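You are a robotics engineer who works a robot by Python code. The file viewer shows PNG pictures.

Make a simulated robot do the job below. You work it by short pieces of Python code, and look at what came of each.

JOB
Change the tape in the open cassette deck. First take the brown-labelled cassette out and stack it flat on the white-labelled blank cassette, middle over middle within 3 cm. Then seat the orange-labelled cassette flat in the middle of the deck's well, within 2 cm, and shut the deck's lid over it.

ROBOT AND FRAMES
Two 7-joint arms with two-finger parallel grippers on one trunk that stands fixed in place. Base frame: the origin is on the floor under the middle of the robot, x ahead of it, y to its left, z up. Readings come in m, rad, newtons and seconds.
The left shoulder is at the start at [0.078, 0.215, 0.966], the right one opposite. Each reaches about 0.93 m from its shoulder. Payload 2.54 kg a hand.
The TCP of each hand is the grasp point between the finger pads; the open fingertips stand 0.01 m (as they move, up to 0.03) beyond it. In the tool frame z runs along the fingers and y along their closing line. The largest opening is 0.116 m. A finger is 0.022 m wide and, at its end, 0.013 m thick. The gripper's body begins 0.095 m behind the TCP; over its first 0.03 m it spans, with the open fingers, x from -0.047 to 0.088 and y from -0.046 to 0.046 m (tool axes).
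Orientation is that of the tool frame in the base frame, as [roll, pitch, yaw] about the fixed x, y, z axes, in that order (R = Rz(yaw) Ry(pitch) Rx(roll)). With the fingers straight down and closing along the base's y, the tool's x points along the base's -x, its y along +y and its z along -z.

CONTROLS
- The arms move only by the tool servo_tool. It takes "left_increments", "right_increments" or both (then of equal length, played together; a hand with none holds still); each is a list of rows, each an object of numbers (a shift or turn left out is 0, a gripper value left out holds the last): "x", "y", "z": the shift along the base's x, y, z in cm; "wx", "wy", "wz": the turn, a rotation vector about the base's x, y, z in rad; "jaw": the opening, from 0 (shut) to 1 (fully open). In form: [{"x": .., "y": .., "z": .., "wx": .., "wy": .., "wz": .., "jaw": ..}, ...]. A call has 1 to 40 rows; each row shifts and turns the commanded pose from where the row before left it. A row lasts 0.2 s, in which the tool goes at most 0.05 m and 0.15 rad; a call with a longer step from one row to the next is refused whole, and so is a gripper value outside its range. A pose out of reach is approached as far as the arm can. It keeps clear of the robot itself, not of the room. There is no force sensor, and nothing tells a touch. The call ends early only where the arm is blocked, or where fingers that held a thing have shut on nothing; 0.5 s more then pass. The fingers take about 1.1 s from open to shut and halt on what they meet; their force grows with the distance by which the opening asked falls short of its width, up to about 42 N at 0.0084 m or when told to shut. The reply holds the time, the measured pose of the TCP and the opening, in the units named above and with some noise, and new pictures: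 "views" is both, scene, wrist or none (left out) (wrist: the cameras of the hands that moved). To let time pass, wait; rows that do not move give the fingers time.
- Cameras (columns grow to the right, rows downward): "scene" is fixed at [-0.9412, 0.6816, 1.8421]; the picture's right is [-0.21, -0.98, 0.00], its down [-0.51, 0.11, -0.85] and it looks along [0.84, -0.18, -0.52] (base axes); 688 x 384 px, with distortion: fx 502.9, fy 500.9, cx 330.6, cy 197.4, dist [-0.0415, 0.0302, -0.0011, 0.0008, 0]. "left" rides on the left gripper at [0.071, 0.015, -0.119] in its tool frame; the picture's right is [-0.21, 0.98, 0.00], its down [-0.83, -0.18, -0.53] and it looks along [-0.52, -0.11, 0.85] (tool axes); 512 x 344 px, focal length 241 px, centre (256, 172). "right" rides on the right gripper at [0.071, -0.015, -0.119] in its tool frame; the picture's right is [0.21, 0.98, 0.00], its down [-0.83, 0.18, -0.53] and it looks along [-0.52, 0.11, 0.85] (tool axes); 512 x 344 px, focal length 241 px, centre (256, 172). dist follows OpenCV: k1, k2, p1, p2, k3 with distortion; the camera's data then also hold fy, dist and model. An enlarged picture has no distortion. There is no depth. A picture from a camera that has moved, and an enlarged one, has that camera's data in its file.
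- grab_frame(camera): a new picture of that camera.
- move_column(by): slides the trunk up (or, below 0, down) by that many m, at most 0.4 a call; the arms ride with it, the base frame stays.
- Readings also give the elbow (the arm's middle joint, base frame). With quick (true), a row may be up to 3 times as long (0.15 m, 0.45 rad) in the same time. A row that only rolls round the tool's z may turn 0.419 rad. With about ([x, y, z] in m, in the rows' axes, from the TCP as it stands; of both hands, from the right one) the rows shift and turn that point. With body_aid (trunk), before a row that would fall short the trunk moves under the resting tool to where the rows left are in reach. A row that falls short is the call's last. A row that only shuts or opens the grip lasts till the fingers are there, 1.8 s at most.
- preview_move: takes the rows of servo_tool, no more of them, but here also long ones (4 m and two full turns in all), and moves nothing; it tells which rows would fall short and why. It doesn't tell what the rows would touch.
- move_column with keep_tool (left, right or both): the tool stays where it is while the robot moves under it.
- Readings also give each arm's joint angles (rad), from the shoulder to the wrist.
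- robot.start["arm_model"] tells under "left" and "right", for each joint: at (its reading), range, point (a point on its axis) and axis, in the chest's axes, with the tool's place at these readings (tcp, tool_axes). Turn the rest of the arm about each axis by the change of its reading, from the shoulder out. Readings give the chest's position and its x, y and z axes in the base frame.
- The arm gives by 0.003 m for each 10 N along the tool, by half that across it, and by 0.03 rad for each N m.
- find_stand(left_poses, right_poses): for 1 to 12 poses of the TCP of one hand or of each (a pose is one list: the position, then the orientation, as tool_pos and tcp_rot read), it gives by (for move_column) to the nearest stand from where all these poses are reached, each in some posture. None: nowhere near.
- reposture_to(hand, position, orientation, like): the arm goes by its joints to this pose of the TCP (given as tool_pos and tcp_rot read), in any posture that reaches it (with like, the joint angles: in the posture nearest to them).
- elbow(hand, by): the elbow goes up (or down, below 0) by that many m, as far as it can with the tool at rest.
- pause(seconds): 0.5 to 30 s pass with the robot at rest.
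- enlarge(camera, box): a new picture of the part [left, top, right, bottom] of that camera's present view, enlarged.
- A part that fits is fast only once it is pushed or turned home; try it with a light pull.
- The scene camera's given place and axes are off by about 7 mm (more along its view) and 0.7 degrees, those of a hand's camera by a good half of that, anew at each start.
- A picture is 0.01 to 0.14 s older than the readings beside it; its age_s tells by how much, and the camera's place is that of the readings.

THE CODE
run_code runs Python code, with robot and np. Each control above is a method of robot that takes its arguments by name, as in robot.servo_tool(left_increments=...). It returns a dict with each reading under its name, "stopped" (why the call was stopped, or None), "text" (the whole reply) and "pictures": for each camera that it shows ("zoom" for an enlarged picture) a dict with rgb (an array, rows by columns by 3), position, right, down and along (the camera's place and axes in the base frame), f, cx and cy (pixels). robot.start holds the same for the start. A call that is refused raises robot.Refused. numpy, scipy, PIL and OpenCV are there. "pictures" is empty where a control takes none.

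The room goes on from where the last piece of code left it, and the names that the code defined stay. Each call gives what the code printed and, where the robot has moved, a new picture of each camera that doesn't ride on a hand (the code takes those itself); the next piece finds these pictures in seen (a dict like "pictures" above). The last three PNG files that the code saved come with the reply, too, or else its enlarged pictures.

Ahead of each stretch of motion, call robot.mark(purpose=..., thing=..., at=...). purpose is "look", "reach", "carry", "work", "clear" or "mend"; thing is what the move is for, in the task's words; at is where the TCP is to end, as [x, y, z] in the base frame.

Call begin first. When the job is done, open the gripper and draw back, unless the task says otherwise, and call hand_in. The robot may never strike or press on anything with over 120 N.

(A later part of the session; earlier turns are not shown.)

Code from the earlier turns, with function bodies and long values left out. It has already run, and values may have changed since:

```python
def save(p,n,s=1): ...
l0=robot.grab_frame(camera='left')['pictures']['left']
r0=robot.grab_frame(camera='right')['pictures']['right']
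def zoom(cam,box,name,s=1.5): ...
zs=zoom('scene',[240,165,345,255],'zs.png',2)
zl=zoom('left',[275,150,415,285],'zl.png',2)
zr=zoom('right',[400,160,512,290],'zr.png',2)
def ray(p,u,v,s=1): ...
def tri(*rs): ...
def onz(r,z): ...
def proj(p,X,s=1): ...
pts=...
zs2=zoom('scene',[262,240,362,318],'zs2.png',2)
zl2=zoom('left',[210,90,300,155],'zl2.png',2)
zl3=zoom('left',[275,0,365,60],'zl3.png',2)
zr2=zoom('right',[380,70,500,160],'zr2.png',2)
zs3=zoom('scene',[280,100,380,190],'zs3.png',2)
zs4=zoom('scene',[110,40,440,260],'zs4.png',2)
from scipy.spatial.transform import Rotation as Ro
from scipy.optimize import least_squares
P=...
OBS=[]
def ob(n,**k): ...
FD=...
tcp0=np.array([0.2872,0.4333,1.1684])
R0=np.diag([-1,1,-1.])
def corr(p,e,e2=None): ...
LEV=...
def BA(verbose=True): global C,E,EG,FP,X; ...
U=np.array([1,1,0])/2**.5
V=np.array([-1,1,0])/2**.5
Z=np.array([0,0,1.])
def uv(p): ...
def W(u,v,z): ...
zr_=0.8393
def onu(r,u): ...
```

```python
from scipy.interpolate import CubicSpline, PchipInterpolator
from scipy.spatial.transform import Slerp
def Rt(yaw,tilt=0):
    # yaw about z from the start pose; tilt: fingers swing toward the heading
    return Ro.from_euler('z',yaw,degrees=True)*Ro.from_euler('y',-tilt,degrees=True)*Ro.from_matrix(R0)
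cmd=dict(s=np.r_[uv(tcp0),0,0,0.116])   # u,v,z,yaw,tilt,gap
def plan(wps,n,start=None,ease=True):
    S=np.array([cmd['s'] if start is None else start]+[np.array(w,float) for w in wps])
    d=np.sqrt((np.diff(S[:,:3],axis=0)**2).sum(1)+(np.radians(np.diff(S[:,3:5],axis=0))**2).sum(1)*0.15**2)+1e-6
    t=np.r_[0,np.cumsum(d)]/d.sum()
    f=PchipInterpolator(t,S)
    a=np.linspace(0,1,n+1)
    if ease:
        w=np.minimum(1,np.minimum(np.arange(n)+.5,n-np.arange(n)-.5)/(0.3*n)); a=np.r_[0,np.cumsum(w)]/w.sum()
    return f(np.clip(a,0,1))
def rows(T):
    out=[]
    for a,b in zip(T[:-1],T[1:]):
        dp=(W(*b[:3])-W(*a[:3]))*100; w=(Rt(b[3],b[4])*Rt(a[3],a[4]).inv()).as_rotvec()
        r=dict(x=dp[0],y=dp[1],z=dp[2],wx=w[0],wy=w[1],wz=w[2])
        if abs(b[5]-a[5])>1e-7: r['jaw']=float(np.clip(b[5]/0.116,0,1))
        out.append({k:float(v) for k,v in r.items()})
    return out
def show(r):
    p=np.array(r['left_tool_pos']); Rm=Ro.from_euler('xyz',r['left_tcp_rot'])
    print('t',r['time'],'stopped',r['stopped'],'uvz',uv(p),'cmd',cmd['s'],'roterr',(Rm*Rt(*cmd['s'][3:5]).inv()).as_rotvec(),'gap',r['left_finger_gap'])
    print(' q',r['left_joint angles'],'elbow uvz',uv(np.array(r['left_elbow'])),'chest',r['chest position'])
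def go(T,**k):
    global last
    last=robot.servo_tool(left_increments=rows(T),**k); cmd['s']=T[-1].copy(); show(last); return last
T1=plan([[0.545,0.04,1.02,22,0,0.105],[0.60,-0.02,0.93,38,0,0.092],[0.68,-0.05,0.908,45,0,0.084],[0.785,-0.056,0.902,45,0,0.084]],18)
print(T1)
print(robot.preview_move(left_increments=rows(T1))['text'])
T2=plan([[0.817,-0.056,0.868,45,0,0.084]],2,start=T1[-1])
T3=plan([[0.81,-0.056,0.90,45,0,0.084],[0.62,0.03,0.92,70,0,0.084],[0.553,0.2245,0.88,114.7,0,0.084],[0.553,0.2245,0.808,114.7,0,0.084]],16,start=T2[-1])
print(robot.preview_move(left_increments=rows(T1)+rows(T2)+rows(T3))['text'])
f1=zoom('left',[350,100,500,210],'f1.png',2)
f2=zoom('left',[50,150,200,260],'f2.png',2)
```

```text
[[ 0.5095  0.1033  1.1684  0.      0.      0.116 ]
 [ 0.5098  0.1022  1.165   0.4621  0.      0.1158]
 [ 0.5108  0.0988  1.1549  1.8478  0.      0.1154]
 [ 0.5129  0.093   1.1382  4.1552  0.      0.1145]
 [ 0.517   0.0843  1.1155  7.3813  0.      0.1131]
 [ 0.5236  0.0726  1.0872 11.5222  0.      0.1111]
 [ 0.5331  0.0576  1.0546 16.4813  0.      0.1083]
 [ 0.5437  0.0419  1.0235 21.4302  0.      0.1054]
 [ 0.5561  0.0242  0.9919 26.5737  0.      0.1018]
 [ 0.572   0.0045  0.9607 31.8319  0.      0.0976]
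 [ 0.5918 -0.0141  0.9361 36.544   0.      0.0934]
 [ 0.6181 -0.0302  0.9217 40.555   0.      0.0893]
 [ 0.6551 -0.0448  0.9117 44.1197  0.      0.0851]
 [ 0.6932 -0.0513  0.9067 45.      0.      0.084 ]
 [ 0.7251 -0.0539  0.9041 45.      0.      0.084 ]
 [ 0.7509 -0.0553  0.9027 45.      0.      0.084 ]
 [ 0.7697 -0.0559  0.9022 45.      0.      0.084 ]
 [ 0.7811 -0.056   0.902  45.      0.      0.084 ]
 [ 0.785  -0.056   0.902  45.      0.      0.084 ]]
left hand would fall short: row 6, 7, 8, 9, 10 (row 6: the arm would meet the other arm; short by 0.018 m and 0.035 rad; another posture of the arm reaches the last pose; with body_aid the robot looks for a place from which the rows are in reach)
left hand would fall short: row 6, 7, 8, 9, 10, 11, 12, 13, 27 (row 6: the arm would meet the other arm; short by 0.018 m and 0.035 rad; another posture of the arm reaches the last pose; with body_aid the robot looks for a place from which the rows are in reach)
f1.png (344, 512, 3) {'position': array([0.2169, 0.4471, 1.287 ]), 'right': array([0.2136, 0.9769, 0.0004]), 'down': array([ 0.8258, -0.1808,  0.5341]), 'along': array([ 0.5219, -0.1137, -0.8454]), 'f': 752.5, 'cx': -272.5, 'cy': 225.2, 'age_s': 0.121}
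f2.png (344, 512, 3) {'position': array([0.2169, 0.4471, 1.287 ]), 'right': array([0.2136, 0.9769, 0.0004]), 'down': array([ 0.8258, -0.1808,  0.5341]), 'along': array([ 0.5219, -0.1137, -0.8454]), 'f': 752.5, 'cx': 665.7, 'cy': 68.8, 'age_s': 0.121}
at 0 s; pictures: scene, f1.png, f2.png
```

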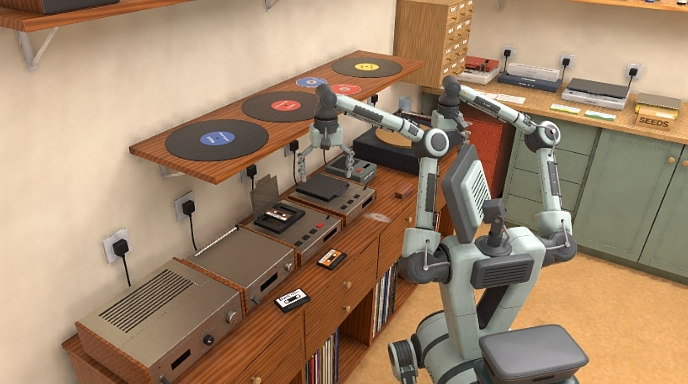

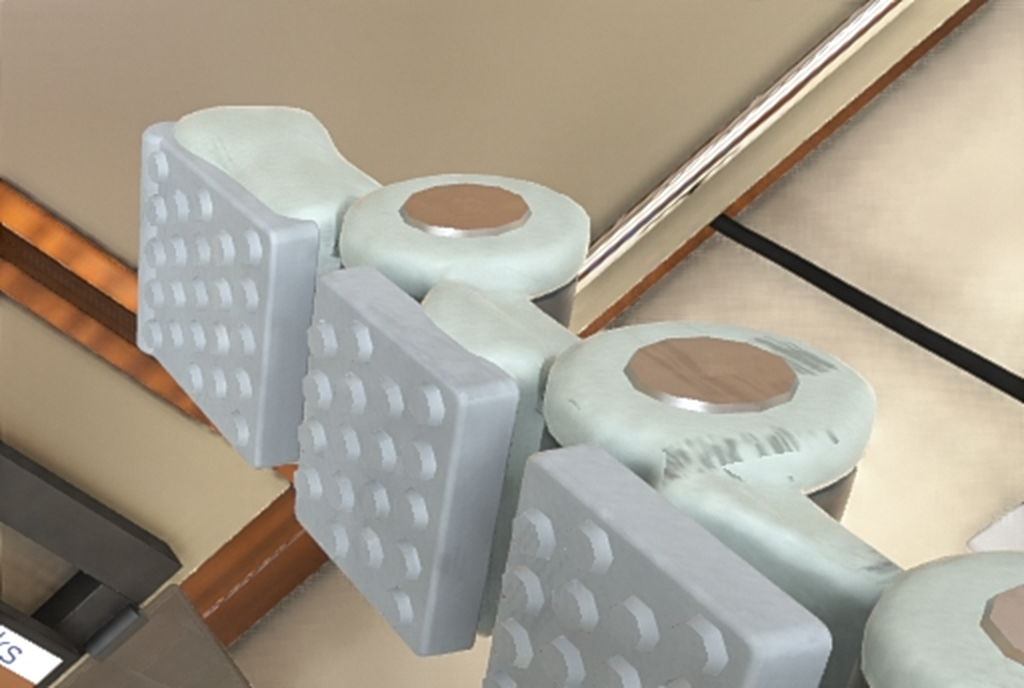

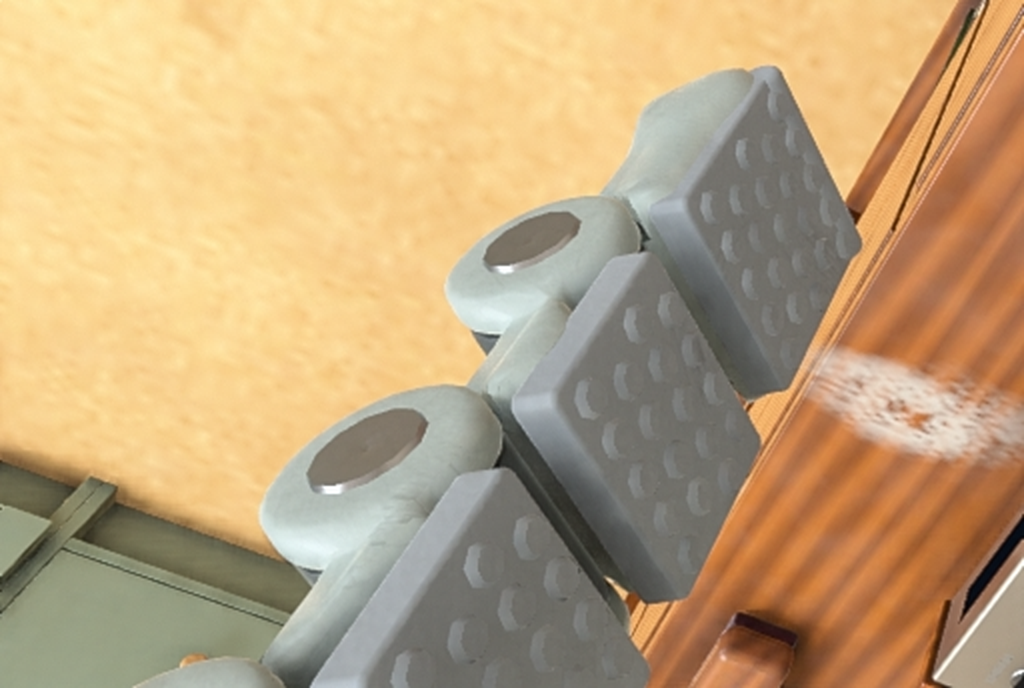

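```python
AM=robot.start['arm_model']['left']; chest=np.array(robot.start['chest position'])
def fk(q):
    R=np.eye(3);t=np.zeros(3);pp=[]
    for i in range(7):
        p=np.array(AM['point'][i]);a=np.array(AM['axis'][i]);a=a/np.linalg.norm(a)
        pp.append(R@p+t+chest)
        Ri=Ro.from_rotvec(a*(q[i]-AM['at'][i])).as_matrix()
        t=t+R@(p-Ri@p);R=R@Ri
    return R@np.array(AM['tcp'])+t+chest,R@np.array(AM['tool_axes']).T,pp
lo,hi=np.array(AM['range']).T
def ik(s,q0,w=0.002,ey=None):
    def f(q):
        p,R,pp=fk(q)
        r=np.r_[p-W(*s[:3]),0.2*(Ro.from_matrix(R)*Rt(s[3],s[4]).inv()).as_rotvec(),w*(q-q0)]
        if ey is not None: r=np.r_[r,0.05*(q[2]-ey)]
        return r
    r=least_squares(f,np.clip(q0,lo+1e-3,hi-1e-3),bounds=(lo,hi)); return r.x,np.linalg.norm(r.fun[:6])
q=np.array(AM['at'])
for s in list(T1[::2])+list(T2[1:])+list(T3[::2]):
    q,e=ik(s,q); print(s[:4],q.round(2),round(e,4),fk(q)[2][3])
for name,s in [('brown',[0.817,-0.056,0.868,45,0]),('white',[0.553,0.2245,0.808,114.7,0]),('orange',[0.564,-0.018,0.79,45,0]),('mid',[0.6,0,0.92,40,0]),('lid',[0.87,-0.057,0.985,45,55])]:
    for ey in (1.3,0.8,0.3,-0.3,-0.8):
        qq,e=ik(s,np.array([2.2,0.4,ey,1.2,0,1.2,1.5]),ey=ey); print(name,qq.round(2),round(e,4),fk(qq)[2][3])
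for wps in ([[0.55,0.11,1.02,22,0,0.105],[0.61,0.09,0.93,38,0,0.092],[0.70,0.02,0.91,45,0,0.084],[0.785,-0.05,0.902,45,0,0.084]],):
    T=plan(wps,18); print(robot.preview_move(left_increments=rows(T))['text'])
```

```text
[0.5095 0.1033 1.1684 0.    ] [ 2.52 -0.29  1.33  1.5   0.6   2.01  1.59] 0.0 [0.2715 0.1322 1.2449]
[0.5108 0.0988 1.1549 1.8478] [ 2.5  -0.31  1.33  1.54  0.61  1.98  1.61] 0.0 [0.2778 0.1261 1.2386]
[0.517  0.0843 1.1155 7.3813] [ 2.42 -0.36  1.33  1.66  0.67  1.92  1.69] 0.0 [0.2963 0.1113 1.2185]
[ 0.5331  0.0576  1.0546 16.4813] [ 2.26 -0.4   1.32  1.79  0.8   1.87  1.83] 0.0 [0.3298 0.0961 1.1773]
[ 0.5561  0.0242  0.9919 26.5737] [ 1.96 -0.4   1.2   1.87  1.04  1.93  1.97] 0.0 [0.3794 0.0954 1.0971]
[ 0.5918 -0.0141  0.9361 36.544 ] [ 1.78 -0.4   1.2   1.84  1.24  1.95  2.24] 0.0 [0.3984 0.0954 1.0402]
[ 0.6551 -0.0448  0.9117 44.1197] [ 1.74 -0.32  1.26  1.62  1.38  1.92  2.55] 0.0 [0.4101 0.1237 1.028 ]
[ 0.7251 -0.0539  0.9041 45.    ] [ 1.75 -0.16  1.32  1.33  1.46  1.88  2.71] 0.0 [0.4198 0.179  1.0321]
[ 0.7697 -0.0559  0.9022 45.    ] [ 1.77 -0.03  1.34  1.11  1.5   1.86  2.82] 0.0 [0.4205 0.223  1.0372]
[ 0.785 -0.056  0.902 45.   ] [1.77 0.02 1.35 1.02 1.51 1.86 2.86] 0.0 [0.4192 0.2403 1.0393]
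[ 0.801 -0.056  0.885 45.   ] [1.75 0.06 1.37 0.94 1.53 1.83 2.9 ] 0.0 [0.4192 0.2558 1.0323]
[ 0.817 -0.056  0.868 45.   ] [1.74 0.11 1.39 0.86 1.55 1.8  2.94] 0.0 [0.418  0.273  1.0253]
[ 0.817 -0.056  0.868 45.   ] [1.74 0.11 1.39 0.86 1.55 1.8  2.94] 0.0 [0.418  0.273  1.0253]
[ 0.8132 -0.056   0.8925 45.    ] [1.77 0.11 1.37 0.84 1.53 1.83 2.95] 0.0 [0.4153 0.274  1.0383]
[ 0.7788 -0.049   0.9091 47.1526] [1.78 0.01 1.34 1.05 1.49 1.87 2.87] 0.0 [0.4188 0.2369 1.0424]
[ 0.6758 -0.0081  0.9183 59.2981] [ 1.76 -0.21  1.27  1.57  1.37  1.91  2.76] 0.0 [0.4163 0.1594 1.0363]
[ 0.6074  0.0503  0.9194 75.1327] [ 1.75 -0.25  1.2   1.86  1.27  1.91  2.76] 0.0 [0.4143 0.1469 1.0345]
[ 0.5705  0.1543  0.908  99.1169] [ 1.76 -0.05  1.16  1.99  1.22  1.87  2.84] 0.0 [0.4206 0.2145 1.0371]
[  0.5532   0.2234   0.8838 114.4599] [1.74 0.12 1.19 2.03 1.25 1.81 2.92] 0.0 [0.4164 0.2757 1.0314]
[  0.553    0.2245   0.8339 114.7   ] [1.67 0.11 1.3  2.08 1.35 1.75 2.92] 0.0 [0.4209 0.2734 1.0052]
[  0.553    0.2245   0.808  114.7   ] [1.64 0.11 1.36 2.1  1.41 1.71 2.91] 0.0 [0.4225 0.2719 0.9917]
brown [1.7  0.12 1.3  0.86 1.64 1.84 2.94] 0.0001 [0.4195 0.2757 1.0131]
brown [1.53 0.19 0.93 0.86 2.05 2.01 2.99] 0.0027 [0.4182 0.298  0.9642]
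brown [1.5  0.2  0.87 0.87 2.12 2.01 3.  ] 0.0111 [0.4176 0.3    0.9541]
brown [1.46 0.21 0.79 0.89 2.19 2.01 3.  ] 0.0209 [0.4161 0.3035 0.943 ]
brown [ 1.51  0.89 -0.88  0.87 -2.05  2.01 -2.5 ] 0.0028 [0.3103 0.4772 0.9628]
white [1.53 0.13 1.31 2.1  1.47 1.82 2.9 ] 0.0001 [0.4219 0.2806 0.9559]
white [1.35 0.18 1.21 2.11 1.56 2.01 2.89] 0.0036 [0.4117 0.2962 0.8966]
white [1.34 0.17 1.2  2.11 1.56 2.01 2.9 ] 0.0079 [0.4118 0.2933 0.8933]
white [1.33 0.16 1.18 2.12 1.56 2.01 2.91] 0.0131 [0.4117 0.2897 0.8893]
white [ 0.51  2.49 -0.99  2.1  -0.95  1.05 -1.45] 0.0024 [-0.0447  0.4405  1.204 ]
orange [ 2.04 -0.4   1.87  2.03  1.23  1.4   2.41] 0.0247 [0.375  0.0959 1.1073]
orange [ 1.31 -0.4   1.11  2.05  1.63  2.01  2.34] 0.0166 [0.3976 0.0948 0.8872]
orange [ 1.27 -0.4   1.08  2.06  1.64  2.01  2.35] 0.0193 [0.395  0.0945 0.8776]
orange [ 1.23 -0.4   1.03  2.07  1.66  2.01  2.37] 0.0251 [0.3909 0.0941 0.8645]
orange [ 1.02  1.46 -0.8   2.09 -1.51  1.79 -1.74] 0.0001 [0.1297 0.5614 0.9492]
mid [ 1.83 -0.39  1.3   1.85  1.22  1.85  2.3 ] 0.0 [0.3959 0.0996 1.0559]
mid [ 1.65 -0.34  1.09  1.86  1.34  2.01  2.24] 0.0042 [0.4119 0.1158 1.0005]
mid [ 1.62 -0.35  1.05  1.88  1.35  2.01  2.24] 0.0108 [0.4119 0.1128 0.9903]
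mid [ 1.58 -0.35  1.01  1.9   1.37  2.01  2.24] 0.0188 [0.4116 0.1094 0.978 ]
mid [ 1.55 -0.36  0.97  1.92  1.39  2.01  2.24] 0.0254 [0.411  0.1067 0.9677]
lid [ 1.7  -0.29  1.3   1.56  1.93  1.04  2.56] 0.0001 [0.4145 0.1321 1.015 ]
lid [ 1.35 -0.09  0.8   1.56  2.27  1.4   2.79] 0.0001 [0.4217 0.1971 0.9005]
lid [1.17 0.15 0.49 1.56 2.56 1.61 3.  ] 0.0028 [0.4013 0.2763 0.845 ]
lid [1.15 0.19 0.45 1.56 2.61 1.64 3.  ] 0.0104 [0.3968 0.2898 0.8407]
lid [-0.33  2.57 -0.11  1.58  1.51 -0.6   1.43] 0.0086 [0.1924 0.4076 1.2345]
every row is in reach
at 0 s; pictures: scene
```

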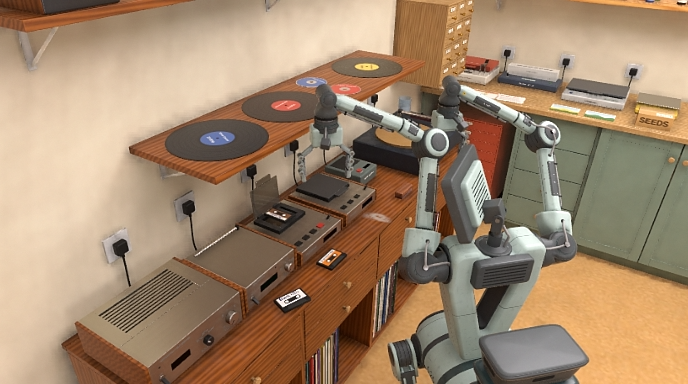

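```python
g=0.084
seq=[cmd['s'],[0.55,0.10,1.02,22,0,g],[0.61,0.07,0.93,38,0,g],[0.70,0.0,0.91,45,0,g],[0.785,-0.05,0.902,45,0,g],[0.817,-0.056,0.895,45,0,g],[0.817,-0.056,0.868,45,0,g],[0.817,-0.056,0.895,45,0,g],
[0.70,0.0,0.915,60,0,g],[0.6,0.11,0.915,90,0,g],[0.553,0.2245,0.86,114.7,0,g],[0.553,0.2245,0.808,114.7,0,g],[0.553,0.2245,0.85,114.7,0,g],
[0.54,0.1,0.86,80,0,g],[0.564,-0.018,0.83,45,0,g],[0.564,-0.018,0.79,45,0,g],[0.564,-0.018,0.86,45,0,g],[0.64,-0.03,0.89,45,0,g],[0.8185,-0.0577,0.89,45,0,g],[0.8185,-0.0577,0.858,45,0,g],[0.8185,-0.0577,0.89,45,0,g],
[0.79,-0.0577,0.93,45,35,g],[0.85,-0.0577,0.985,45,58,g],[0.78,-0.0577,0.97,45,50,g],[0.73,-0.0577,0.87,45,25,g]]
seq=np.array(seq,float)
print(robot.preview_move(left_increments=rows(seq))['text'])
def swivel(s,qi):
    out=[]
    for q3 in np.arange(0.6,2.57,0.2):
        def f(q):
            q=np.r_[q[:2],q3,q[2:]];p,R,pp=fk(q)
            return np.r_[p-W(*s[:3]),0.2*(Ro.from_matrix(R)*Rt(s[3],s[4]).inv()).as_rotvec()]
        r=least_squares(f,np.delete(qi,2)); q=np.r_[r.x[:2],q3,r.x[2:]]
        print('  ',q.round(2),'ok' if (q>lo).all() and (q<hi).all() and r.cost<1e-8 else '--',fk(q)[2][3].round(3))
for name,s in [('brown',[0.817,-0.056,0.868,45,0]),('white',[0.553,0.2245,0.808,114.7,0]),('orange',[0.564,-0.018,0.79,45,0]),('mid',[0.64,-0.03,0.89,45,0])]:
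    print(name); swivel(s,np.array([2,0,1.5,1.5,1,1.6,2.4]))
```

```text
left hand would fall short: row 13, 14, 15, 16 (row 13: the arm would meet the other arm; short by 0.026 m and 0.122 rad; another posture of the arm reaches the last pose; with body_aid the robot looks for a place from which the rows are in reach)
brown
   [1.42 0.31 0.6  0.86 2.47 2.15 3.12] -- [0.406 0.334 0.931]
   [1.48 0.24 0.8  0.86 2.22 2.07 3.03] -- [0.414 0.312 0.95 ]
   [1.56 0.18 1.   0.86 1.98 1.99 2.98] ok [0.419 0.294 0.973]
   [1.65 0.13 1.2  0.86 1.75 1.89 2.95] ok [0.42  0.281 0.999]
   [1.74 0.11 1.4  0.86 1.54 1.8  2.94] ok [0.418 0.273 1.027]
   [1.84 0.1  1.6  0.86 1.33 1.7  2.95] ok [0.412 0.271 1.055]
   [1.93 0.11 1.8  0.86 1.13 1.61 2.99] ok [0.403 0.274 1.082]
   [2.02 0.15 2.   0.86 0.92 1.52 3.04] -- [0.391 0.284 1.107]
   [2.1  0.19 2.2  0.86 0.7  1.45 3.11] -- [0.377 0.298 1.128]
   [2.18 0.26 2.4  0.86 0.47 1.4  3.19] -- [0.361 0.318 1.144]
white
   [0.31 0.87 0.6  2.01 3.78 2.85 4.8 ] -- [0.16  0.489 0.762]
   [0.38 0.72 0.8  2.07 3.19 2.88 4.18] -- [0.185 0.456 0.734]
   [0.46 0.62 1.   2.1  2.8  2.84 3.71] -- [0.21  0.433 0.724]
   [1.3  0.21 1.2  2.1  1.6  2.07 2.89] -- [0.406 0.306 0.88 ]
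   [1.72 0.09 1.4  2.1  1.37 1.63 2.93] ok [0.42  0.267 1.018]
   [2.09 0.06 1.6  2.1  1.14 1.26 3.05] -- [0.38  0.258 1.138]
   [2.48 0.11 1.8  2.1  0.81 0.94 3.3 ] -- [0.295 0.275 1.234]
   [2.93 0.27 2.   2.1  0.13 0.71 3.89] -- [0.157 0.326 1.288]
   [ 3.58  0.65  2.2   2.09 -0.93  1.06  4.85] -- [-0.027  0.438  1.214]
   [ 3.5   0.75  2.4   2.05 -1.03  1.25  5.05] -- [0.004 0.465 1.2  ]
orange
   [ 0.84 -0.06  0.6   2.09  2.13  2.58  2.6 ] -- [0.349 0.205 0.743]
   [ 1.02 -0.27  0.8   2.09  1.83  2.32  2.42] -- [0.375 0.135 0.798]
   [ 1.21 -0.41  1.    2.09  1.68  2.09  2.37] -- [0.387 0.09  0.858]
   [ 1.39 -0.5   1.2   2.09  1.56  1.89  2.36] -- [0.39  0.064 0.917]
   [ 1.59 -0.55  1.4   2.09  1.47  1.72  2.37] -- [0.387 0.05  0.973]
   [ 1.78 -0.56  1.6   2.09  1.38  1.55  2.39] -- [0.379 0.047 1.027]
   [ 1.97 -0.54  1.8   2.09  1.28  1.39  2.43] -- [0.366 0.053 1.081]
   [ 2.16 -0.48  2.    2.09  1.17  1.22  2.5 ] -- [0.348 0.07  1.135]
   [ 2.35 -0.38  2.2   2.09  1.01  1.04  2.6 ] ok [0.322 0.101 1.188]
   [ 2.53 -0.22  2.4   2.09  0.76  0.85  2.79] ok [0.287 0.152 1.239]
mid
   [1.19 0.04 0.6  1.73 2.02 2.54 2.6 ] -- [0.408 0.242 0.85 ]
   [ 1.33 -0.12  0.8   1.73  1.75  2.32  2.49] -- [0.42  0.186 0.895]
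   [ 1.48 -0.24  1.    1.73  1.57  2.13  2.47] -- [0.421 0.147 0.946]
   [ 1.65 -0.32  1.2   1.73  1.43  1.95  2.48] ok [0.414 0.121 0.997]
   [ 1.81 -0.37  1.4   1.73  1.3   1.78  2.52] ok [0.401 0.108 1.048]
   [ 1.98 -0.38  1.6   1.73  1.18  1.63  2.57] ok [0.383 0.104 1.096]
   [ 2.15 -0.36  1.8   1.73  1.04  1.49  2.64] ok [0.361 0.111 1.143]
   [ 2.31 -0.3   2.    1.73  0.89  1.35  2.74] ok [0.334 0.127 1.188]
   [ 2.47 -0.21  2.2   1.73  0.69  1.22  2.88] ok [0.301 0.156 1.228]
   [ 2.62 -0.08  2.4   1.73  0.45  1.11  3.07] -- [0.264 0.2   1.262]
at 0 s; pictures: scene
```

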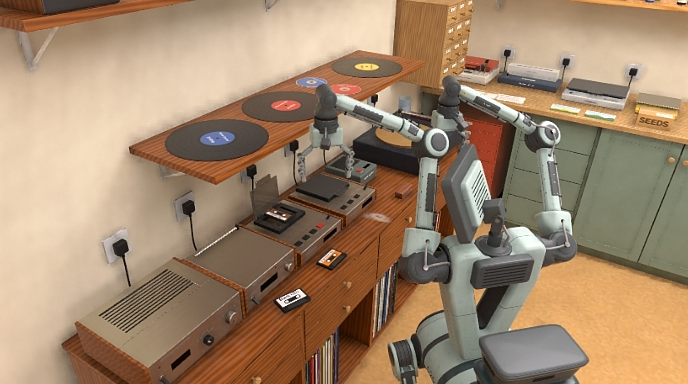

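```python
def ikq3(s,q3,qi):
    def f(q):
        q=np.r_[q[:2],q3,q[2:]];p,R,pp=fk(q)
        return np.r_[p-W(*s[:3]),0.2*(Ro.from_matrix(R)*Rt(s[3],s[4]).inv()).as_rotvec()]
    r=least_squares(f,np.delete(qi,2)); q=np.r_[r.x[:2],q3,r.x[2:]]
    return q,(q>lo).all() and (q<hi).all() and r.cost<1e-8
for name,s in [('pre',[0.57,0.0,0.92,45,0]),('brown',[0.817,-0.056,0.868,45,0]),('white',[0.553,0.2245,0.808,114.7,0]),('orange',[0.564,-0.018,0.79,45,0]),('lid',[0.85,-0.0577,0.985,45,58]),('lid2',[0.73,-0.0577,0.87,45,25])]:
    print(name); q=np.array([1.2,1.2,-0.8,1.6,-1.6,1.8,-2])
    for q3 in np.arange(-0.4,-2.1,-0.2):
        qq,ok=ikq3(s,q3,q); print('  ',qq.round(2),ok,uv(fk(qq)[2][3]).round(3))
        if ok:q=qq
q0=np.array(AM['at'])
for q3 in (-0.8,-1.0,-1.2,-1.4):
    q1,ok=ikq3([0.57,0.0,0.92,45,0],q3,np.array([1.2,1.5,-1,1.9,-1.4,1.7,-1.8]))
    print(q1,ok)
    for a in np.linspace(0,1,9):
        p,R,pp=fk(q0+(q1-q0)*a); print('   ',uv(p).round(3),uv(pp[5]).round(3),uv(pp[3]).round(3))
```

```text
pre
   [ 1.1   1.24 -0.4   1.95 -1.43  2.3  -1.69] False [0.521 0.248 0.927]
   [ 1.25  1.32 -0.6   1.95 -1.38  2.21 -1.71] False [0.514 0.266 0.949]
   [ 1.41  1.36 -0.8   1.95 -1.35  2.15 -1.72] False [0.509 0.276 0.965]
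   [ 1.58  1.39 -1.    1.95 -1.33  2.11 -1.73] False [0.504 0.283 0.977]
   [ 1.76  1.41 -1.2   1.95 -1.31  2.07 -1.74] False [0.501 0.288 0.986]
   [ 1.94  1.41 -1.4   1.95 -1.3   2.04 -1.75] False [0.497 0.292 0.995]
   [ 2.13  1.42 -1.6   1.95 -1.28  2.02 -1.76] False [0.494 0.295 1.003]
   [ 2.31  1.41 -1.8   1.95 -1.27  1.99 -1.77] True [0.49  0.298 1.011]
   [ 2.49  1.4  -2.    1.95 -1.25  1.96 -1.78] True [0.486 0.301 1.021]
brown
   [ 1.37  0.75 -0.4   0.86 -2.49  2.15 -2.63] False [0.555 0.077 0.93 ]
   [ 1.42  0.81 -0.6   0.86 -2.29  2.1  -2.57] False [0.557 0.095 0.943]
   [ 1.48  0.86 -0.8   0.86 -2.12  2.04 -2.52] False [0.557 0.11  0.958]
   [ 1.56  0.9  -1.    0.86 -1.97  1.98 -2.49] True [0.557 0.121 0.974]
   [ 1.65  0.93 -1.2   0.86 -1.83  1.93 -2.46] True [0.555 0.13  0.989]
   [ 1.74  0.94 -1.4   0.86 -1.7   1.87 -2.45] True [0.553 0.136 1.006]
   [ 1.84  0.95 -1.6   0.86 -1.58  1.81 -2.45] True [0.55  0.14  1.022]
   [ 1.93  0.94 -1.8   0.86 -1.45  1.75 -2.45] True [0.547 0.141 1.038]
   [ 2.02  0.92 -2.    0.86 -1.33  1.7  -2.46] True [0.543 0.14  1.055]
white
   [ 0.26  2.06 -0.4   1.91 -1.21  1.69 -1.01] False [0.413 0.334 1.121]
   [ 0.31  2.28 -0.6   2.01 -1.1   1.41 -1.12] False [0.364 0.327 1.178]
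   [ 0.38  2.42 -0.8   2.07 -1.    1.19 -1.29] False [0.319 0.326 1.206]
   [ 0.47  2.52 -1.    2.1  -0.9   1.01 -1.49] False [0.28  0.331 1.215]
   [ 1.3   2.2  -1.2   2.1  -1.36  1.61 -1.2 ] True [0.285 0.434 1.024]
   [ 1.72  2.14 -1.4   2.1  -1.49  1.86 -1.17] True [0.303 0.434 0.943]
   [ 2.09  2.12 -1.6   2.1  -1.6   2.07 -1.16] False [0.323 0.417 0.881]
   [ 2.48  2.15 -1.8   2.1  -1.72  2.28 -1.18] False [0.348 0.386 0.824]
   [ 2.93  2.24 -2.    2.1  -1.97  2.55 -1.3 ] False [0.384 0.324 0.765]
orange
   [ 0.67  1.39 -0.4   2.09 -1.56  1.88 -1.74] True [0.491 0.298 0.92 ]
   [ 0.84  1.44 -0.6   2.09 -1.53  1.83 -1.74] True [0.49  0.303 0.938]
   [ 1.02  1.46 -0.8   2.09 -1.51  1.79 -1.74] True [0.489 0.305 0.949]
   [ 1.21  1.48 -1.    2.09 -1.5   1.77 -1.74] True [0.488 0.307 0.957]
   [ 1.39  1.49 -1.2   2.09 -1.49  1.75 -1.74] True [0.487 0.308 0.963]
   [ 1.59  1.49 -1.4   2.09 -1.48  1.73 -1.74] True [0.486 0.309 0.969]
   [ 1.78  1.49 -1.6   2.09 -1.47  1.71 -1.75] True [0.486 0.309 0.974]
   [ 1.97  1.49 -1.8   2.09 -1.46  1.7  -1.75] True [0.485 0.31  0.979]
   [ 2.16  1.48 -2.    2.09 -1.45  1.68 -1.75] True [0.484 0.311 0.985]
lid
   [ 1.06  0.99 -0.4   1.67 -2.76  1.7  -2.37] True [0.54  0.173 0.885]
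   [ 1.17  1.09 -0.6   1.67 -2.65  1.65 -2.27] True [0.539 0.198 0.914]
   [ 1.3   1.16 -0.8   1.67 -2.56  1.6  -2.19] True [0.537 0.214 0.938]
   [ 1.45  1.21 -1.    1.67 -2.5   1.56 -2.13] True [0.534 0.224 0.959]
   [ 1.6   1.23 -1.2   1.67 -2.45  1.52 -2.08] True [0.53  0.232 0.977]
   [ 1.76  1.25 -1.4   1.67 -2.4   1.49 -2.04] True [0.527 0.237 0.993]
   [ 1.92  1.25 -1.6   1.67 -2.36  1.45 -2.  ] True [0.523 0.242 1.009]
   [ 2.08  1.24 -1.8   1.67 -2.32  1.41 -1.96] True [0.519 0.245 1.025]
   [ 2.24  1.23 -2.    1.67 -2.28  1.37 -1.93] True [0.514 0.247 1.043]
lid2
   [ 0.97  1.05 -0.4   1.78 -2.25  2.05 -2.13] False [0.532 0.195 0.877]
   [ 1.09  1.14 -0.6   1.78 -2.13  1.95 -2.06] True [0.531 0.217 0.908]
   [ 1.23  1.21 -0.8   1.78 -2.04  1.88 -2.01] True [0.53  0.23  0.932]
   [ 1.38  1.25 -1.    1.78 -1.98  1.82 -1.98] True [0.527 0.239 0.952]
   [ 1.54  1.27 -1.2   1.78 -1.93  1.77 -1.96] True [0.525 0.245 0.969]
   [ 1.71  1.29 -1.4   1.78 -1.89  1.72 -1.94] True [0.522 0.25  0.984]
   [ 1.88  1.29 -1.6   1.78 -1.85  1.67 -1.93] True [0.519 0.253 0.999]
   [ 2.04  1.29 -1.8   1.78 -1.81  1.63 -1.92] True [0.516 0.255 1.014]
   [ 2.21  1.27 -2.    1.78 -1.77  1.57 -1.9 ] True [0.512 0.257 1.03 ]
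[ 1.4113  1.3643 -0.8     1.947  -1.3521  2.1508 -1.7207] False
    [0.509 0.103 1.168] [0.509 0.103 1.403] [ 0.287 -0.1    1.243]
    [0.446 0.206 1.151] [0.511 0.189 1.376] [ 0.365 -0.078  1.224]
    [0.358 0.241 1.166] [0.486 0.239 1.363] [ 0.433 -0.049  1.19 ]
    [0.29  0.203 1.202] [0.453 0.247 1.365] [ 0.488 -0.01   1.145]
    [0.276 0.114 1.228] [0.432 0.214 1.372] [0.526 0.037 1.097]
    [0.322 0.013 1.215] [0.437 0.151 1.366] [0.547 0.092 1.049]
    [ 0.41  -0.057  1.149] [0.47  0.079 1.331] [0.551 0.152 1.008]
    [ 0.503 -0.064  1.041] [0.52  0.022 1.259] [0.537 0.215 0.979]
    [ 0.57 -0.    0.92] [ 0.57  -0.     1.155] [0.509 0.276 0.965]
[ 1.5845  1.3908 -1.      1.947  -1.3298  2.1083 -1.7324] False
    [0.509 0.103 1.168] [0.509 0.103 1.403] [ 0.287 -0.1    1.243]
    [0.439 0.213 1.157] [0.498 0.197 1.384] [ 0.361 -0.074  1.229]
    [0.343 0.249 1.173] [0.46  0.25  1.377] [ 0.426 -0.04   1.201]
    [0.268 0.208 1.208] [0.418 0.254 1.382] [0.479 0.    1.163]
    [0.251 0.113 1.234] [0.395 0.213 1.391] [0.518 0.048 1.119]
    [0.301 0.008 1.222] [0.405 0.144 1.384] [0.54  0.102 1.074]
    [ 0.397 -0.062  1.157] [0.448 0.069 1.345] [0.545 0.161 1.032]
    [ 0.499 -0.067  1.047] [0.51  0.014 1.268] [0.533 0.222 0.999]
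    [0.57 0.   0.92] [ 0.57  -0.     1.155] [0.504 0.283 0.977]
[ 1.7628  1.4064 -1.2     1.947  -1.3119  2.0742 -1.7424] False
    [0.509 0.103 1.168] [0.509 0.103 1.403] [ 0.287 -0.1    1.243]
    [0.432 0.22  1.162] [0.484 0.206 1.391] [ 0.357 -0.069  1.235]
    [0.327 0.256 1.179] [0.433 0.26  1.388] [ 0.419 -0.032  1.213]
    [0.245 0.211 1.212] [0.382 0.259 1.397] [0.47  0.011 1.18 ]
    [0.227 0.111 1.238] [0.357 0.211 1.406] [0.508 0.059 1.141]
    [0.282 0.003 1.227] [0.372 0.136 1.399] [0.531 0.112 1.098]
    [ 0.386 -0.067  1.164] [0.425 0.059 1.358] [0.538 0.169 1.056]
    [ 0.496 -0.07   1.053] [0.5   0.007 1.275] [0.528 0.229 1.017]
    [ 0.57 -0.    0.92] [ 0.57  -0.     1.155] [0.501 0.288 0.986]
[ 1.9438  1.4145 -1.4     1.9471 -1.2961  2.0445 -1.7516] False
    [0.509 0.103 1.168] [0.509 0.103 1.403] [ 0.287 -0.1    1.243]
    [0.425 0.226 1.168] [0.47  0.214 1.398] [ 0.352 -0.064  1.24 ]
    [0.31  0.263 1.184] [0.405 0.269 1.399] [ 0.41  -0.023  1.224]
    [0.222 0.213 1.215] [0.345 0.264 1.408] [0.459 0.022 1.197]
    [0.203 0.108 1.239] [0.318 0.209 1.418] [0.496 0.071 1.162]
    [ 0.263 -0.002  1.23 ] [0.339 0.128 1.41 ] [0.519 0.123 1.122]
    [ 0.376 -0.071  1.169] [0.404 0.05  1.368] [0.529 0.178 1.078]
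    [ 0.494 -0.07   1.058] [0.492 0.002 1.282] [0.521 0.235 1.035]
    [0.57 0.   0.92] [ 0.57  -0.     1.155] [0.497 0.292 0.995]
at 0 s; pictures: none, as the robot has not moved
```

```python
def segd(p,a,b):
    t=np.clip((p-a)@(b-a)/((b-a)@(b-a)),0,1); return np.linalg.norm(p-a-t*(b-a))
def shelfd(p):
    u,v,z=uv(p); return np.hypot(max(0,0.66-u),max(0,1.215-z,z-1.245))
out=[]
for u in (0.60,0.64,0.68):
  for v in (-0.03,0.03):
    for tilt in (20,30,40):
      for q3 in (-0.3,-0.5,-0.7,-0.9):
        s=[u,v,0.95,45,tilt]
        q1,ok=ikq3(s,q3,np.array([1.2,1.3,-1,1.9,-1.8,1.7,-1.8]))
        if not ok: continue
        dev=0;sh=9;zmin=9;rh=9
        for a in np.linspace(0,1,21):
            p,R,pp=fk(q0+(q1-q0)*a); dev=max(dev,segd(p,tcp0,W(*s[:3])))
            sh=min(sh,shelfd(pp[5])-0.035,shelfd(p)-0.06,shelfd((p+pp[5])/2)-0.06,shelfd(pp[3])-0.05); zmin=min(zmin,pp[3][2])
            rh=min(rh,segd(pp[3],np.array([.407,.025,1.13]),np.array([.407,.025,1.37])))
        out.append((round(dev,3),round(sh,3),round(rh,3),s,q1.round(2),uv(pp[3]).round(3)))
out.sort(key=lambda o:o[0])
for o in out[:30]: print(*o)
```

```text
0.225 0.07 0.171 [0.68, 0.03, 0.95, 45, 40] [ 0.87  1.52 -0.3   2.13 -2.    1.87 -1.98] [0.476 0.322 0.964]
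0.231 0.09 0.171 [0.64, 0.03, 0.95, 45, 40] [ 0.89  1.57 -0.3   2.25 -1.92  1.9  -1.88] [0.466 0.333 0.976]
0.235 0.091 0.171 [0.6, 0.03, 0.95, 45, 40] [ 0.95  1.57 -0.3   2.36 -1.85  1.97 -1.78] [0.465 0.334 0.977]
0.235 0.056 0.171 [0.68, 0.03, 0.95, 45, 30] [ 1.14  1.43 -0.5   1.99 -1.91  2.   -2.04] [0.494 0.299 0.956]
0.246 0.072 0.171 [0.68, 0.03, 0.95, 45, 40] [ 1.06  1.54 -0.5   2.13 -1.99  1.85 -1.97] [0.473 0.325 0.97 ]
0.25 0.095 0.171 [0.64, 0.03, 0.95, 45, 40] [ 1.09  1.57 -0.5   2.25 -1.92  1.9  -1.88] [0.466 0.333 0.976]
0.254 0.096 0.171 [0.6, 0.03, 0.95, 45, 40] [ 1.15  1.57 -0.5   2.36 -1.85  1.97 -1.78] [0.465 0.334 0.977]
0.26 0.056 0.171 [0.68, 0.03, 0.95, 45, 30] [ 1.31  1.46 -0.7   1.99 -1.88  1.96 -2.03] [0.489 0.305 0.967]
0.261 0.074 0.171 [0.68, -0.03, 0.95, 45, 40] [ 1.28  1.3  -0.7   2.08 -2.12  2.   -1.93] [0.518 0.258 0.949]
0.262 0.087 0.171 [0.64, 0.03, 0.95, 45, 30] [ 1.34  1.5  -0.7   2.11 -1.8   2.   -1.93] [0.482 0.315 0.971]
0.269 0.074 0.171 [0.68, 0.03, 0.95, 45, 40] [ 1.25  1.55 -0.7   2.13 -1.98  1.84 -1.97] [0.472 0.327 0.973]
0.271 0.096 0.171 [0.64, 0.03, 0.95, 45, 40] [ 1.29  1.57 -0.7   2.25 -1.92  1.9  -1.88] [0.466 0.333 0.976]
0.273 0.096 0.171 [0.6, 0.03, 0.95, 45, 40] [ 1.35  1.57 -0.7   2.36 -1.85  1.97 -1.78] [0.465 0.334 0.977]
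0.284 0.088 0.171 [0.64, 0.03, 0.95, 45, 30] [ 1.53  1.51 -0.9   2.11 -1.79  1.98 -1.92] [0.48  0.317 0.976]
0.284 0.055 0.171 [0.68, 0.03, 0.95, 45, 30] [ 1.5   1.48 -0.9   1.99 -1.86  1.94 -2.02] [0.486 0.309 0.974]
0.286 0.075 0.171 [0.68, -0.03, 0.95, 45, 40] [ 1.45  1.34 -0.9   2.08 -2.07  1.95 -1.89] [0.513 0.268 0.965]
0.292 0.096 0.171 [0.64, 0.03, 0.95, 45, 40] [ 1.49  1.57 -0.9   2.25 -1.92  1.9  -1.88] [0.466 0.333 0.976]
0.292 0.073 0.171 [0.68, 0.03, 0.95, 45, 40] [ 1.45  1.55 -0.9   2.13 -1.98  1.84 -1.97] [0.471 0.327 0.974]
0.293 0.096 0.171 [0.6, 0.03, 0.95, 45, 40] [ 1.55  1.57 -0.9   2.36 -1.85  1.97 -1.79] [0.465 0.334 0.977]
at 0 s; pictures: none, as the robot has not moved
```

```python
out=[]
import itertools
for u,v,z,yaw,tilt,q3 in itertools.product((0.58,0.66),(0.05,0.12,0.19),(0.97,),(20,45),(25,40),(-0.15,-0.35,-0.6)):
        s=[u,v,z,yaw,tilt]
        q1,ok=ikq3(s,q3,np.array([1.0,1.5,-1,2.0,-1.8,1.7,-1.8]))
        if not ok: continue
        dev=0;sh=9;zmin=9
        for a in np.linspace(0,1,21):
            p,R,pp=fk(q0+(q1-q0)*a); dev=max(dev,segd(p,tcp0,W(*s[:3])))
            sh=min(sh,shelfd(pp[5])-0.035,shelfd(p)-0.06,shelfd((p+pp[5])/2)-0.06,shelfd(pp[3])-0.05); zmin=min(zmin,p[2])
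        out.append((round(dev,3),round(sh,3),round(zmin,3),s,q1.round(2),uv(pp[3]).round(3)))
out.sort(key=lambda o:o[0])
for o in out[:25]: print(*o)
rr=rows(seq); R_=[dict(x=-1.0,y=-5.0,z=1.0) if i<3 else {} for i in range(len(rr))]
print(robot.preview_move(left_increments=rr,right_increments=R_)['text'])
```

```text
0.232 0.07 0.97 [0.66, 0.05, 0.97, 45, 40] [ 0.69  1.76 -0.15  2.17 -1.82  1.72 -1.93] [0.434 0.358 1.025]
0.236 0.05 0.97 [0.66, 0.05, 0.97, 20, 25] [ 1.01  1.63 -0.35  1.94 -1.58  1.83 -2.5 ] [0.453 0.346 0.988]
0.239 0.081 0.97 [0.66, 0.05, 0.97, 45, 40] [ 0.96  1.63 -0.35  2.17 -1.89  1.86 -1.97] [0.455 0.344 0.987]
0.248 0.092 0.97 [0.58, 0.05, 0.97, 45, 40] [ 1.09  1.64 -0.35  2.38 -1.74  1.99 -1.79] [0.448 0.35  0.99 ]
0.25 0.082 0.97 [0.58, 0.05, 0.97, 45, 40] [ 0.8   1.84 -0.15  2.38 -1.65  1.79 -1.77] [0.41  0.372 1.042]
0.258 0.05 0.97 [0.66, 0.12, 0.97, 45, 25] [ 1.24  1.74 -0.6   1.97 -1.65  1.91 -2.19] [0.425 0.37  0.995]
0.261 0.049 0.97 [0.66, 0.05, 0.97, 20, 25] [ 1.28  1.61 -0.6   1.94 -1.59  1.86 -2.5 ] [0.458 0.342 0.981]
0.263 0.081 0.97 [0.66, 0.05, 0.97, 45, 40] [ 1.23  1.6  -0.6   2.17 -1.91  1.88 -1.98] [0.458 0.341 0.98 ]
0.265 0.087 0.97 [0.58, 0.05, 0.97, 20, 25] [ 1.01  1.84 -0.35  2.17 -1.37  1.73 -2.35] [0.403 0.381 1.026]
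0.273 0.094 0.97 [0.58, 0.12, 0.97, 45, 25] [ 1.33  1.85 -0.6   2.19 -1.48  1.95 -2.03] [0.391 0.394 1.001]
0.275 0.095 0.97 [0.58, 0.05, 0.97, 20, 25] [ 1.35  1.7  -0.6   2.17 -1.44  1.88 -2.32] [0.431 0.365 0.989]
0.276 0.045 0.97 [0.66, 0.12, 0.97, 20, 25] [ 1.14  1.91 -0.6   1.92 -1.43  1.65 -2.68] [0.381 0.396 1.023]
0.283 0.045 0.97 [0.66, 0.19, 0.97, 45, 25] [ 0.94  2.17 -0.6   1.93 -1.39  1.5  -2.39] [0.315 0.407 1.089]
0.288 0.077 0.97 [0.66, 0.12, 0.97, 45, 40] [ 1.08  2.   -0.6   2.18 -1.72  1.53 -2.09] [0.356 0.405 1.043]
0.3 0.072 0.97 [0.66, 0.05, 0.97, 20, 40] [ 1.09  1.93 -0.6   2.14 -1.58  1.36 -2.46] [0.376 0.397 1.032]
0.302 0.089 0.97 [0.58, 0.12, 0.97, 20, 25] [ 1.18  2.11 -0.6   2.15 -1.27  1.59 -2.59] [0.317 0.42  1.044]
0.303 0.092 0.97 [0.58, 0.12, 0.97, 45, 40] [ 1.25  2.07 -0.6   2.39 -1.6   1.65 -1.99] [0.324 0.421 1.03 ]
0.318 0.091 0.97 [0.58, 0.05, 0.97, 20, 40] [ 1.23  2.03 -0.6   2.36 -1.48  1.42 -2.33] [0.341 0.415 1.028]
left hand would fall short: row 14, 15, 16 (row 14: joint 2, 6 at its end (1 is at the shoulder); short by 0.026 m and 0.122 rad; another posture of the arm reaches the last pose; with body_aid the robot looks for a place from which the rows are in reach)
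at 0 s; pictures: scene
```

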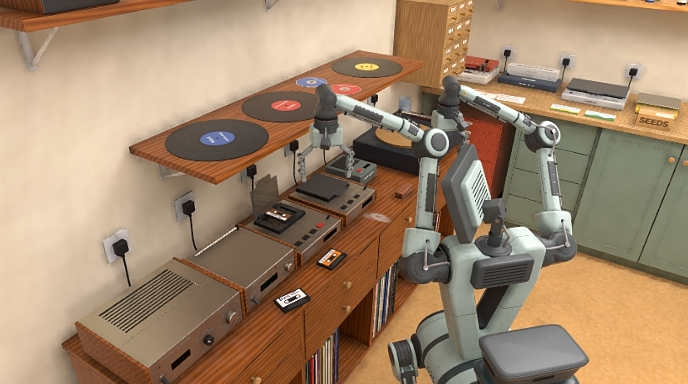

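```python
P['f1']=(f1,'left','l0');P['f2']=(f2,'left','l0')
FD=FD[:6]+[('f1',(465,206),0,1),('f1',(712,369),1,1),('f2',(531,238),0,-1),('f2',(367,446),1,-1),('l0',(125,543),2,-1)]
BA(False); print(E['left'],FP)
def toolray(c,px,tcp,R):
    o,d=ray(c,*px,2); return R.T@(o-tcp),R.T@d
def onax(r,i,val):
    o,d=r; return o+d*(val-o[i])/d[i]
for c,px,y in [('f1',(143,130),.0585),('f1',(137,344),.0585),('f1',(274,232),.0585),('f1',(255,466),.0585),('f2',(776,67),-.0585),('f2',(862,245),-.0585),('f2',(683,203),-.0585),('f2',(788,388),-.0585)]:
    print(c,onax(toolray(C[c],px,tcp0,R0),1,y))
# tuner corner, knob, deck corner
print('tuner FR top',uv(tri(ray(C['zs2'],508,85,2),ray(C['l0'],637,219,2))[0]))
print('knob',uv(tri(ray(C['zs2'],487,265,2),ray(C['l0'],636,162,2))[0]))
print('deck FL',uv(tri(ray(C['zs2'],594,124,2),ray(C['zl2'],979,298,2))[0]))
print('toggle',uv(tri(ray(C['zs'],998,420,2),ray(C['zl'],49,277,2))[0]))
T1=plan([[0.55,0.10,1.02,22,0,0.105],[0.605,0.065,0.93,38,0,0.092],[0.69,0.0,0.908,45,0,0.082],[0.785,-0.052,0.902,45,0,0.082]],18)
print(robot.preview_move(left_increments=rows(T1))['text'])
for s in T1: print(s[:3],round(shelfd(W(s[0],s[1],s[2]+0.235))-0.03,3))
```

```text
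[-0.0041  0.0038 -0.0028 -0.0013 -0.0009  0.0011] [ 0.0125  0.0702  0.0708  0.0712 -0.0236 -0.0475 -0.0716]
f1 [0.0103 0.0585 0.0044]
f1 [-0.0118  0.0585  0.0045]
f1 [ 0.0117  0.0585 -0.0206]
f1 [-0.0095  0.0585 -0.0204]
f2 [ 0.0107 -0.0585  0.0032]
f2 [-0.0111 -0.0585  0.0033]
f2 [ 0.0114 -0.0585 -0.0207]
f2 [-0.0098 -0.0585 -0.0202]
tuner FR top [0.6347 0.1043 0.8648]
knob [0.6173 0.1401 0.8195]
deck FL [0.6293 0.0646 0.8259]
toggle [ 0.6643 -0.1564  0.8479]
every row is in reach
[0.5095 0.1033 1.1684] 0.189
[0.5099 0.1033 1.1648] 0.186
[0.5115 0.1033 1.154 ] 0.177
[0.5146 0.1032 1.1362] 0.163
[0.5199 0.1029 1.112 ] 0.143
[0.5281 0.1023 1.0819] 0.12
[0.5397 0.1012 1.0472] 0.096
[0.5525 0.0995 1.0139] 0.078
[0.5682 0.0916 0.9782] 0.062
[0.5874 0.0777 0.9462] 0.05
[0.6097 0.0617 0.9276] 0.043
[0.638  0.0393 0.9175] 0.036
[0.6706 0.0136 0.9106] 0.039
[ 0.7036 -0.0085  0.9066] 0.043
[ 0.7319 -0.0251  0.9041] 0.046
[ 0.7547 -0.0373  0.9027] 0.047
[ 0.7714 -0.0456  0.9022] 0.048
[ 0.7816 -0.0504  0.902 ] 0.048
[ 0.785 -0.052  0.902] 0.048
at 0 s; pictures: scene
```

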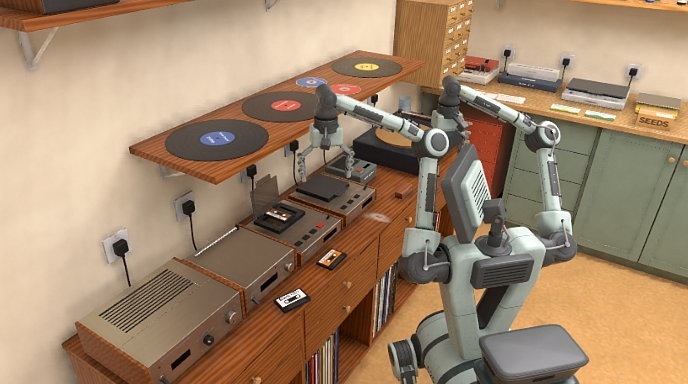

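```python
robot.mark(purpose='reach',thing='brown-labelled cassette',at=[float(x) for x in W(0.817,-0.056,0.866)])
r=go(T1)
tcp1=np.array(r['left_tool_pos']);R1=Ro.from_euler('xyz',r['left_tcp_rot']).as_matrix()
l1=robot.grab_frame(camera='left')['pictures']['left']; save(l1,'l1.png',2)
a1=zoom('left',[156,110,356,250],'a1.png',2)
s1=zoom('scene',[220,130,400,260],'s1.png',2)
```

```text
t 4.1 stopped None uvz [ 0.7846 -0.0515  0.9012] cmd [ 0.785 -0.052  0.902 45.     0.     0.082] roterr [-0.0032  0.001   0.0042] gap 0.0831
 q [2.018, 0.021, 1.798, 1.028, 1.07, 1.616, 2.923] elbow uvz [ 0.4517 -0.108   1.1114] chest [0.048, 0.0008, 0.9645]
a1.png (344, 512, 3) {'position': array([0.5308, 0.4793, 1.0188]), 'right': array([-0.5428,  0.8399, -0.0009]), 'down': array([0.7116, 0.4604, 0.5308]), 'along': array([ 0.4461,  0.2874, -0.8475]), 'f': 591.3, 'cx': 256.0, 'cy': 152.3, 'age_s': 0.119}
s1.png (382, 688, 3) {'position': array([-0.9412,  0.6816,  1.8421]), 'right': array([-0.2074, -0.9783,  0.    ]), 'down': array([-0.5094,  0.108 , -0.8537]), 'along': array([ 0.8352, -0.1771, -0.5207]), 'f': 1468.7, 'cx': 404.5, 'cy': 197.9, 'age_s': 0.109}
at 4 s; pictures: scene, l1.png, a1.png, s1.png
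```

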